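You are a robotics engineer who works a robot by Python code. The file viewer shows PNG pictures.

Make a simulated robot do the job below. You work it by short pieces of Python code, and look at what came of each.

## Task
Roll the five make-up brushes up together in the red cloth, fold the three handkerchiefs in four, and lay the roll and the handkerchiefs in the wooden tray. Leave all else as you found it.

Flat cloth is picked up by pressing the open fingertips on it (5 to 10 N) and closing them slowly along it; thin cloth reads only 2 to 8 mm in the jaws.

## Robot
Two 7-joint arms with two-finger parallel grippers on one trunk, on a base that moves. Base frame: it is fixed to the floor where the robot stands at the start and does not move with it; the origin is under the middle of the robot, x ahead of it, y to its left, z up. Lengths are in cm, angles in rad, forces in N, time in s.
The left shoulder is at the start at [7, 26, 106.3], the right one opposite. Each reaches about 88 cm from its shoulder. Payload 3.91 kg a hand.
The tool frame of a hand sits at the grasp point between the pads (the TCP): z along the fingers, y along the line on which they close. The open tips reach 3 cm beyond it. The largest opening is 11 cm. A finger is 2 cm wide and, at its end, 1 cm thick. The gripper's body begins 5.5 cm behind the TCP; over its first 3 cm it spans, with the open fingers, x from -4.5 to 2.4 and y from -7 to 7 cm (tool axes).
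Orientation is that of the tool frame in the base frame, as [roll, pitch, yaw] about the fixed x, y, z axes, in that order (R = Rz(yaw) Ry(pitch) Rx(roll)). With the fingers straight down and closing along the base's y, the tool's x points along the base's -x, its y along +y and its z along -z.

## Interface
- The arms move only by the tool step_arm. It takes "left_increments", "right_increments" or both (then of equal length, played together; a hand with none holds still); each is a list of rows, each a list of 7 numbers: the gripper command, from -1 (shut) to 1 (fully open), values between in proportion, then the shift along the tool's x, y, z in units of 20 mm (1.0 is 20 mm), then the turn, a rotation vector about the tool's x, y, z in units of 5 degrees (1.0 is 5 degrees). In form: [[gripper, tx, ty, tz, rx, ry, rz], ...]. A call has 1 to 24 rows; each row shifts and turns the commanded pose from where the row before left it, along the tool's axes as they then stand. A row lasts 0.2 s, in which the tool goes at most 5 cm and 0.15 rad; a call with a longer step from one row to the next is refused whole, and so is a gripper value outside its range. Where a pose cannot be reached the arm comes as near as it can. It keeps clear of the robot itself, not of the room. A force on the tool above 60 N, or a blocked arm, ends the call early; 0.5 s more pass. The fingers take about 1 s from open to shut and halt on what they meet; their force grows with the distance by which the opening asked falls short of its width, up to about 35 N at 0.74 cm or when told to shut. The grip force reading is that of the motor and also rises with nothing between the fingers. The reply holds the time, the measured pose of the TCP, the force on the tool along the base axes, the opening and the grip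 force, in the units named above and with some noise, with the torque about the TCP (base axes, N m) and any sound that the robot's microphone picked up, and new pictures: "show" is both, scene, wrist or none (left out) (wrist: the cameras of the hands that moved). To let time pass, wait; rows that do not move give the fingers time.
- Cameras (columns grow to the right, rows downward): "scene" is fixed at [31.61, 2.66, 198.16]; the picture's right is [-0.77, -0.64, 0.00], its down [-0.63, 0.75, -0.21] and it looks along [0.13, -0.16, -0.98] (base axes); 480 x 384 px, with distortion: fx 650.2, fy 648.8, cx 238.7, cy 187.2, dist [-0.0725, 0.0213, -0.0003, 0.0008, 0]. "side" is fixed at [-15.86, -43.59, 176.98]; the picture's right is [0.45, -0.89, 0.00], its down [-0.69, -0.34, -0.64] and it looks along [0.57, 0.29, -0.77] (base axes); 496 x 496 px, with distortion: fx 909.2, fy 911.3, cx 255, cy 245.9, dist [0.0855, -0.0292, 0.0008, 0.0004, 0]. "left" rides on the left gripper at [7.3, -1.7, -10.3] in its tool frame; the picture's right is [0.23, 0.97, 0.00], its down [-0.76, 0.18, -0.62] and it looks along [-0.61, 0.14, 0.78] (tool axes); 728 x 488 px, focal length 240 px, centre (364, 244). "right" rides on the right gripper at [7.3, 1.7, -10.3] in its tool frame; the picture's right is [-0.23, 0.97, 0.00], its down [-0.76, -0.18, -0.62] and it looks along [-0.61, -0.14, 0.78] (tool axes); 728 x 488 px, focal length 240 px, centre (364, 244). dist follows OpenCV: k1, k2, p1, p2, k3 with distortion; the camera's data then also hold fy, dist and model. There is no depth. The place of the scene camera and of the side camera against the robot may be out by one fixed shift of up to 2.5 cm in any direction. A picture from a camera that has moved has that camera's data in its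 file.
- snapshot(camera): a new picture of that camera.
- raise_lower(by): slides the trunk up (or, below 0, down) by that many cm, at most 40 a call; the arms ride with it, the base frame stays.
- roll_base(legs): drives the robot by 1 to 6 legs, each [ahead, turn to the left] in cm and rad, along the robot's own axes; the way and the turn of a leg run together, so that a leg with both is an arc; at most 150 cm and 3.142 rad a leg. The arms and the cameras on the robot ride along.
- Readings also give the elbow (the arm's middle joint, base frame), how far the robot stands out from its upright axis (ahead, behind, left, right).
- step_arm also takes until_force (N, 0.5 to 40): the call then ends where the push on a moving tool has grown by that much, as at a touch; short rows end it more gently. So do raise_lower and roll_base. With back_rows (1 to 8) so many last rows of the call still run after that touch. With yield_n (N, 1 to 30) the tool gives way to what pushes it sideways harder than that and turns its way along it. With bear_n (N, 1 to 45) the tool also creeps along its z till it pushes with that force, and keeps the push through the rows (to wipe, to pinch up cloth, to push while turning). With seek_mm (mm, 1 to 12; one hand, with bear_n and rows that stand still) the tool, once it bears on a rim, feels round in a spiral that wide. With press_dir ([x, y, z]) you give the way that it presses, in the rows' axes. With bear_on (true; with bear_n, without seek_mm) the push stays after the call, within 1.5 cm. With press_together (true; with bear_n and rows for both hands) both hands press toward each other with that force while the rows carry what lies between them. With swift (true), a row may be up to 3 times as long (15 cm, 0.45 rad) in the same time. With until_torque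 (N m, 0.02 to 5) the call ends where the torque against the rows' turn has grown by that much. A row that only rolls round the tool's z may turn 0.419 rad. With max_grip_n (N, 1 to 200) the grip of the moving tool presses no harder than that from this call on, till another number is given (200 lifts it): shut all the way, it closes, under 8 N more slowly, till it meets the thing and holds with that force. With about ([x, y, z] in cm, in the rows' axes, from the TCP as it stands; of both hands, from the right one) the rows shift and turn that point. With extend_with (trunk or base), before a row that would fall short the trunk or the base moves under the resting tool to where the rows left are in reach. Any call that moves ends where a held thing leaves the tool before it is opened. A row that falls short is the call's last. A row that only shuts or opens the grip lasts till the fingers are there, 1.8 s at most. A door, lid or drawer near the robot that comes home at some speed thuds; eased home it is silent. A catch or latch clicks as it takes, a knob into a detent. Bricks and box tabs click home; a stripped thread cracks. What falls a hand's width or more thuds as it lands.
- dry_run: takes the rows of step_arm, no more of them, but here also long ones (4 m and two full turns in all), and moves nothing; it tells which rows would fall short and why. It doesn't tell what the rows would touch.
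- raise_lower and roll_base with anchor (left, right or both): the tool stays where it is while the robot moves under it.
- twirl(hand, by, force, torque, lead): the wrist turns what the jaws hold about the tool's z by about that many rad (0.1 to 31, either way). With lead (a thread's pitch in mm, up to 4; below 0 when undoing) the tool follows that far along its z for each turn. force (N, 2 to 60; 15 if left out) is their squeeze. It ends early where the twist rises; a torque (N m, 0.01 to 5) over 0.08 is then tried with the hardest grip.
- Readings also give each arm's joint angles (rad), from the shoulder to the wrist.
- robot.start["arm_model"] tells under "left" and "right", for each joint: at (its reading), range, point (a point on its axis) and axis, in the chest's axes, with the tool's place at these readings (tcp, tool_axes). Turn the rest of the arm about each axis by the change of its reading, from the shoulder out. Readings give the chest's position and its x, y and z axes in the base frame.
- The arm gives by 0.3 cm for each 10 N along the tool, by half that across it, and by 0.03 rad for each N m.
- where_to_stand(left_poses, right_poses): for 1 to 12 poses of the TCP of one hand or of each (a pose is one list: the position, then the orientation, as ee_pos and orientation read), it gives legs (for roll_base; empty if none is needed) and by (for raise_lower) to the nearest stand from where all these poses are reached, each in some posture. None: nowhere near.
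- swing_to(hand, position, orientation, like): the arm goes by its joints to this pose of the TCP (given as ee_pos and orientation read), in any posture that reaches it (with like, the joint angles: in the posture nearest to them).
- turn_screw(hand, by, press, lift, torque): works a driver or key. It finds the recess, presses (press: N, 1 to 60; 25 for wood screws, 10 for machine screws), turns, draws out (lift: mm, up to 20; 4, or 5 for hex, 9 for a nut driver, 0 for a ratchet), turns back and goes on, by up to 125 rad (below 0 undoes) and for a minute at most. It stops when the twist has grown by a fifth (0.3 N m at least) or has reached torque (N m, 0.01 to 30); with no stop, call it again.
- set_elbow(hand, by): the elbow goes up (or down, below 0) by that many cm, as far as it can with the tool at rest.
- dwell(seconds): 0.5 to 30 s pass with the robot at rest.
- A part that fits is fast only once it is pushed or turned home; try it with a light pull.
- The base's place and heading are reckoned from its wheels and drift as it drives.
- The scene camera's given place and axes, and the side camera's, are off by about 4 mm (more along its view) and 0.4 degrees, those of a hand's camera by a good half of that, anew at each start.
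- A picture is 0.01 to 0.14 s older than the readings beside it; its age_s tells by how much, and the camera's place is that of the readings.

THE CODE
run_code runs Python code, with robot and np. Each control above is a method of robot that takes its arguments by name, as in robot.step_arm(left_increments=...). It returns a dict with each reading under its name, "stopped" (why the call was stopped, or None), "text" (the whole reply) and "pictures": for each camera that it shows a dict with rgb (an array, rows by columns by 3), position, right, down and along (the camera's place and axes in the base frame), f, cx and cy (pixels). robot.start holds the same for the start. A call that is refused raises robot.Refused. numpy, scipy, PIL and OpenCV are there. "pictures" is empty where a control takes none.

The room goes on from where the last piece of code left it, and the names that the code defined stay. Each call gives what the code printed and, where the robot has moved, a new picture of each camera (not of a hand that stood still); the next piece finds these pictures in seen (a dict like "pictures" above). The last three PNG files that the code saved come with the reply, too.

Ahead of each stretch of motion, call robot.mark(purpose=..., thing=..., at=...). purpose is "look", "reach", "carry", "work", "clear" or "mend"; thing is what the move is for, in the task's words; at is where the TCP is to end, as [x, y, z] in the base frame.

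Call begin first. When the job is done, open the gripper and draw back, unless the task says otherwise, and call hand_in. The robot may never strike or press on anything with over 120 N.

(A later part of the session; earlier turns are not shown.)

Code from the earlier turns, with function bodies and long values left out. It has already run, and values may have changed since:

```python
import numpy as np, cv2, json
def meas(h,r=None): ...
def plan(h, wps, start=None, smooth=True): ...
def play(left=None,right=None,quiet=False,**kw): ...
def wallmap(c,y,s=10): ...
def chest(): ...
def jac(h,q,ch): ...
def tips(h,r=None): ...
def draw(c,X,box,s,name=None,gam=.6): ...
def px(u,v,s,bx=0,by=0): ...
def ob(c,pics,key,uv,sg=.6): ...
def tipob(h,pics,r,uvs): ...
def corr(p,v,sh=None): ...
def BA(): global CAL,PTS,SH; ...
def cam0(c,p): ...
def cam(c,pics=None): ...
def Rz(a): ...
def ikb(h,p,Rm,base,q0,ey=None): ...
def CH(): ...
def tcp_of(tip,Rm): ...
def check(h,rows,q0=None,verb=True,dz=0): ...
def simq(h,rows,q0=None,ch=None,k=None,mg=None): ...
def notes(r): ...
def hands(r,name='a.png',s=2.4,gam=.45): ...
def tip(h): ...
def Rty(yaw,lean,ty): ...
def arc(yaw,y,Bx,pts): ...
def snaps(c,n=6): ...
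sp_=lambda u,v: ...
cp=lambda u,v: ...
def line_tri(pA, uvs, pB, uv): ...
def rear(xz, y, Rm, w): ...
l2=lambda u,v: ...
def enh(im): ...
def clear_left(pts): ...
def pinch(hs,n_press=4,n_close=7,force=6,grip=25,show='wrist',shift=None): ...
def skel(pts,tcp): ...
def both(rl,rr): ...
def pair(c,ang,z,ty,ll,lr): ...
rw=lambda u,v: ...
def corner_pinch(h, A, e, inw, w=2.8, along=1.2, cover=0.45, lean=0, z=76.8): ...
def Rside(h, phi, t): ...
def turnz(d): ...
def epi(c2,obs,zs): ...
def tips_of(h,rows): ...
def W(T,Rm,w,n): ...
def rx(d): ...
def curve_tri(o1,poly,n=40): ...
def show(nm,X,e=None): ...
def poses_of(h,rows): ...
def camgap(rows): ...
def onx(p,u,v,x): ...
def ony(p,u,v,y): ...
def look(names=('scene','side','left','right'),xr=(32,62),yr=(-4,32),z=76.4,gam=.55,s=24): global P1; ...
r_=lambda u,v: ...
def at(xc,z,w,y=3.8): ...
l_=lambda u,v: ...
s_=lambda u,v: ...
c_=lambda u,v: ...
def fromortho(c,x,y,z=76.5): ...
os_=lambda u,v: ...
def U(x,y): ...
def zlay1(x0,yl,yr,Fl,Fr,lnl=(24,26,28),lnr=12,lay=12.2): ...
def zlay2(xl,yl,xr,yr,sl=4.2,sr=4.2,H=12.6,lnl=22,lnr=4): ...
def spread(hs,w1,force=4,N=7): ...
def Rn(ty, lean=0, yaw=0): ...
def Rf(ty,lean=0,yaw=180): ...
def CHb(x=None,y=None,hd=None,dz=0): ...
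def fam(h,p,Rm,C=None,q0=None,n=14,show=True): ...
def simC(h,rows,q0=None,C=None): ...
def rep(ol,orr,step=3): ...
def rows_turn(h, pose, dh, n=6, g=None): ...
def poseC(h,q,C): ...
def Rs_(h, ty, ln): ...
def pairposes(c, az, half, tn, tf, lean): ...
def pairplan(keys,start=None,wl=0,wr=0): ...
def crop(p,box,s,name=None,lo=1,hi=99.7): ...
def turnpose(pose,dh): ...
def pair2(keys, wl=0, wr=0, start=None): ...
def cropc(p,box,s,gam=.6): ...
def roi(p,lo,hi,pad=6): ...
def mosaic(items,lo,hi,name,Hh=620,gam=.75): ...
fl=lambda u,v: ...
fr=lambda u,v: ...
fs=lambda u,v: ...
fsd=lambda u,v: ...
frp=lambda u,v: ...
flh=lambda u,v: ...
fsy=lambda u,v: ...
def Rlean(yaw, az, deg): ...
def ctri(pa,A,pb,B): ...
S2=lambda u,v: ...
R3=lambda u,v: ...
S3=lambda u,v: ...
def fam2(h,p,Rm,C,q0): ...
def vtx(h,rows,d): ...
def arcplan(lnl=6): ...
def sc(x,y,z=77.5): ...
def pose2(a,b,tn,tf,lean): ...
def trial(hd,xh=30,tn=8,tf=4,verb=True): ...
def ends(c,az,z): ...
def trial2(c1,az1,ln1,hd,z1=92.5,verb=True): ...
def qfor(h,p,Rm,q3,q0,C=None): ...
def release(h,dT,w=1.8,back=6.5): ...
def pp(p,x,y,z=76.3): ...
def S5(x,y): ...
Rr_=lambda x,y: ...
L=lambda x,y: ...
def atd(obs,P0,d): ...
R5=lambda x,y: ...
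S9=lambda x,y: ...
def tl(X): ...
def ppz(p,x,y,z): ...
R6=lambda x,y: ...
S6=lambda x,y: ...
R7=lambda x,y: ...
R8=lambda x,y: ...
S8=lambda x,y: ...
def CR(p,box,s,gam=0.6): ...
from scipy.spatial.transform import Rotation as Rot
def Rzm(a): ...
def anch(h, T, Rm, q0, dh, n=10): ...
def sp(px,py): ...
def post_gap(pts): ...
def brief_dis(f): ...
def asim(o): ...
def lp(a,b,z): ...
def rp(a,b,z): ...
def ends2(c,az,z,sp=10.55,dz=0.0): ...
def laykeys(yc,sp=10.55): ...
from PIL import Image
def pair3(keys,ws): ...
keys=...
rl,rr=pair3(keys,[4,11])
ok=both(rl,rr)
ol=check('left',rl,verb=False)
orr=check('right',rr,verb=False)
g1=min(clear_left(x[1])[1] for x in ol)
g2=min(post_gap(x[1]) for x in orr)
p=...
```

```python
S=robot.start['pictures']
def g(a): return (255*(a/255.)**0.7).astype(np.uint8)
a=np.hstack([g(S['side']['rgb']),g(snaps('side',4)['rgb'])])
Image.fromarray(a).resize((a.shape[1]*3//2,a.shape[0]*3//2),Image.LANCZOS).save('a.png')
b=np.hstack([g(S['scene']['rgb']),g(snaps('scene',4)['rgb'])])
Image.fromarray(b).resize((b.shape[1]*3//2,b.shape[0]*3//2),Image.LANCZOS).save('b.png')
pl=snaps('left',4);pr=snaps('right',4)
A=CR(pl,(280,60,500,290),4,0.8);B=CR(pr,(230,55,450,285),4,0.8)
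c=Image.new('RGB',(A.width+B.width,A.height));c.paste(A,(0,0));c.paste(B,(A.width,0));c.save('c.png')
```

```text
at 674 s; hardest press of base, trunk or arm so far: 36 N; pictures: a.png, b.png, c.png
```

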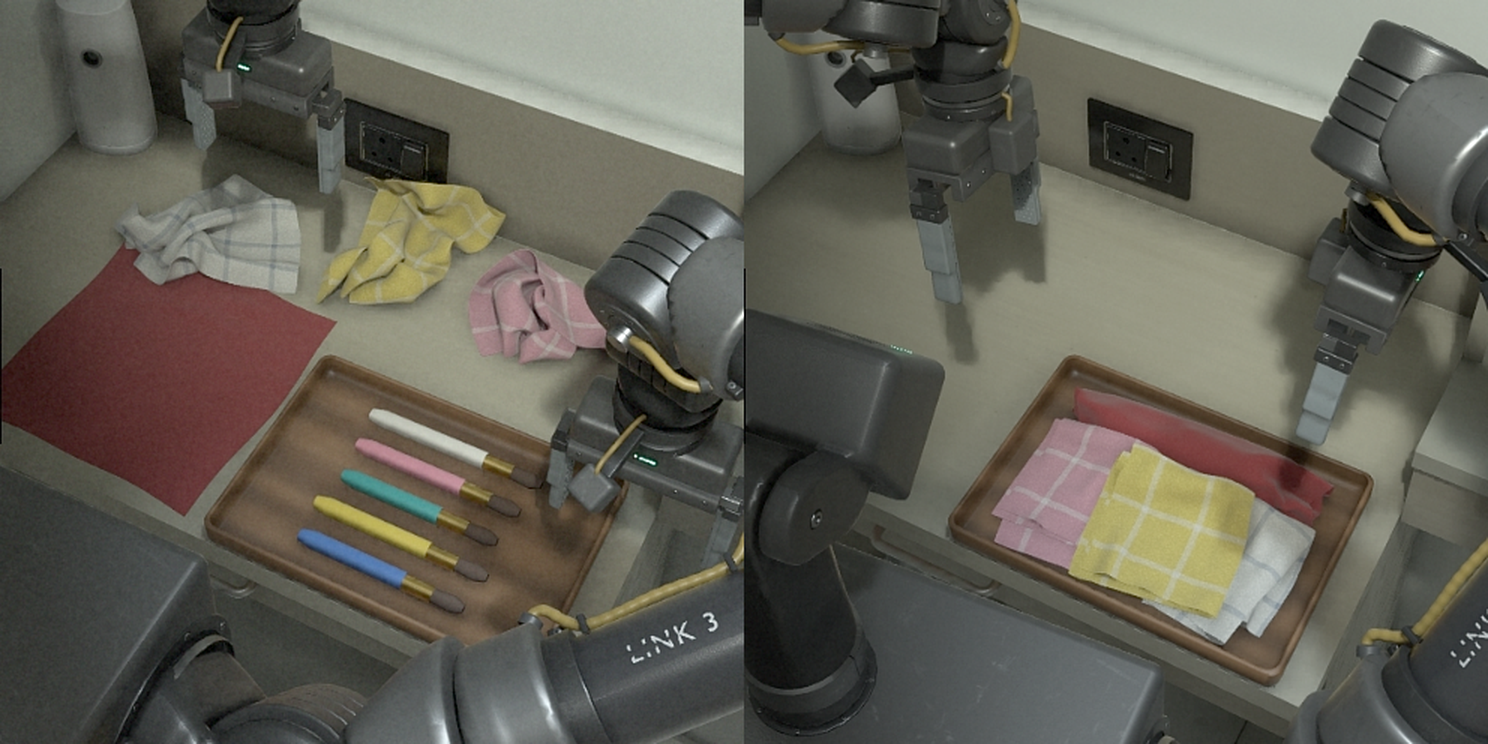

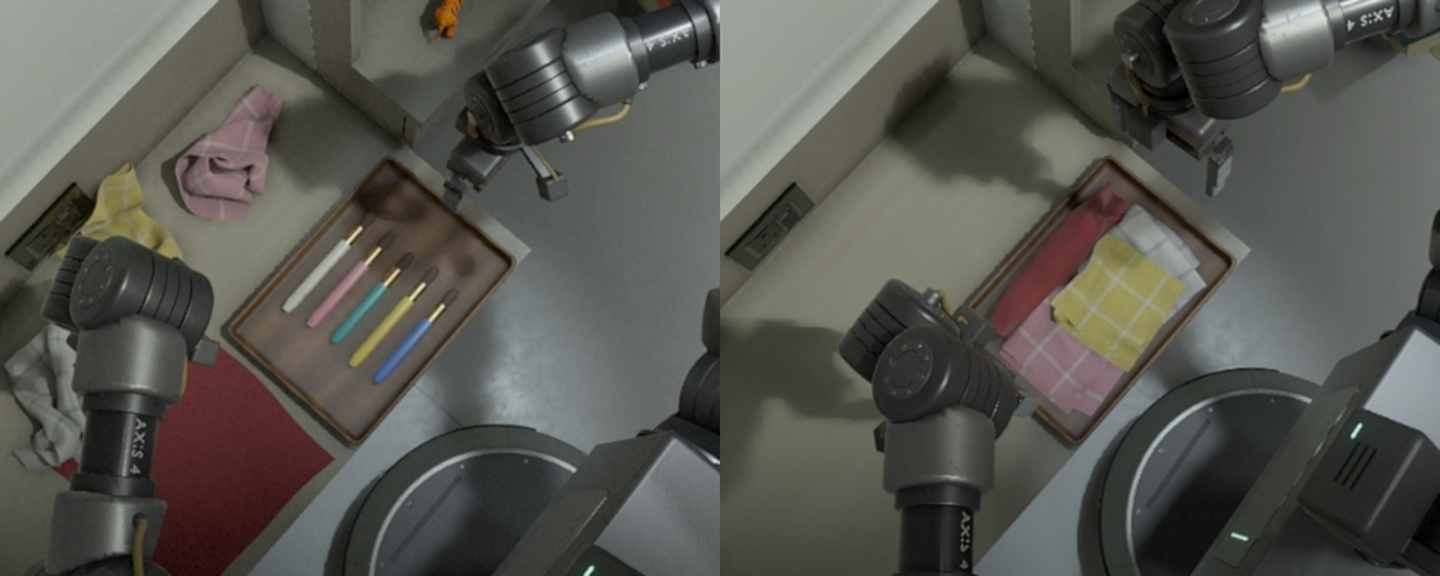

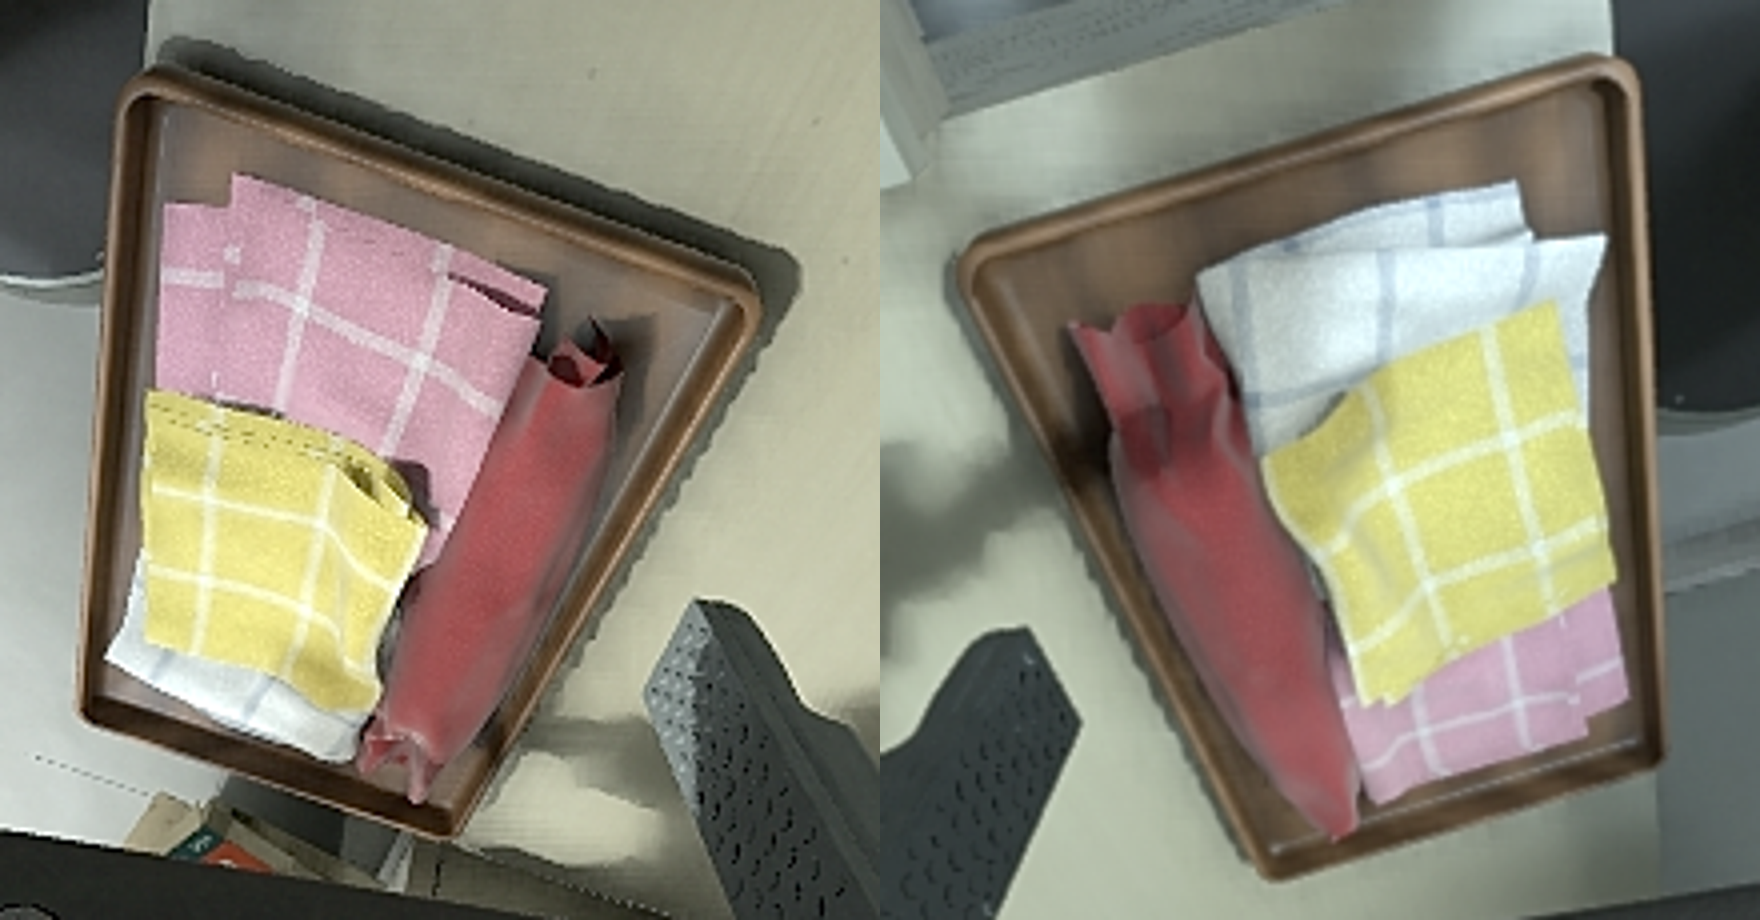

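Request:
hand_in()

```text
Handed in.
```

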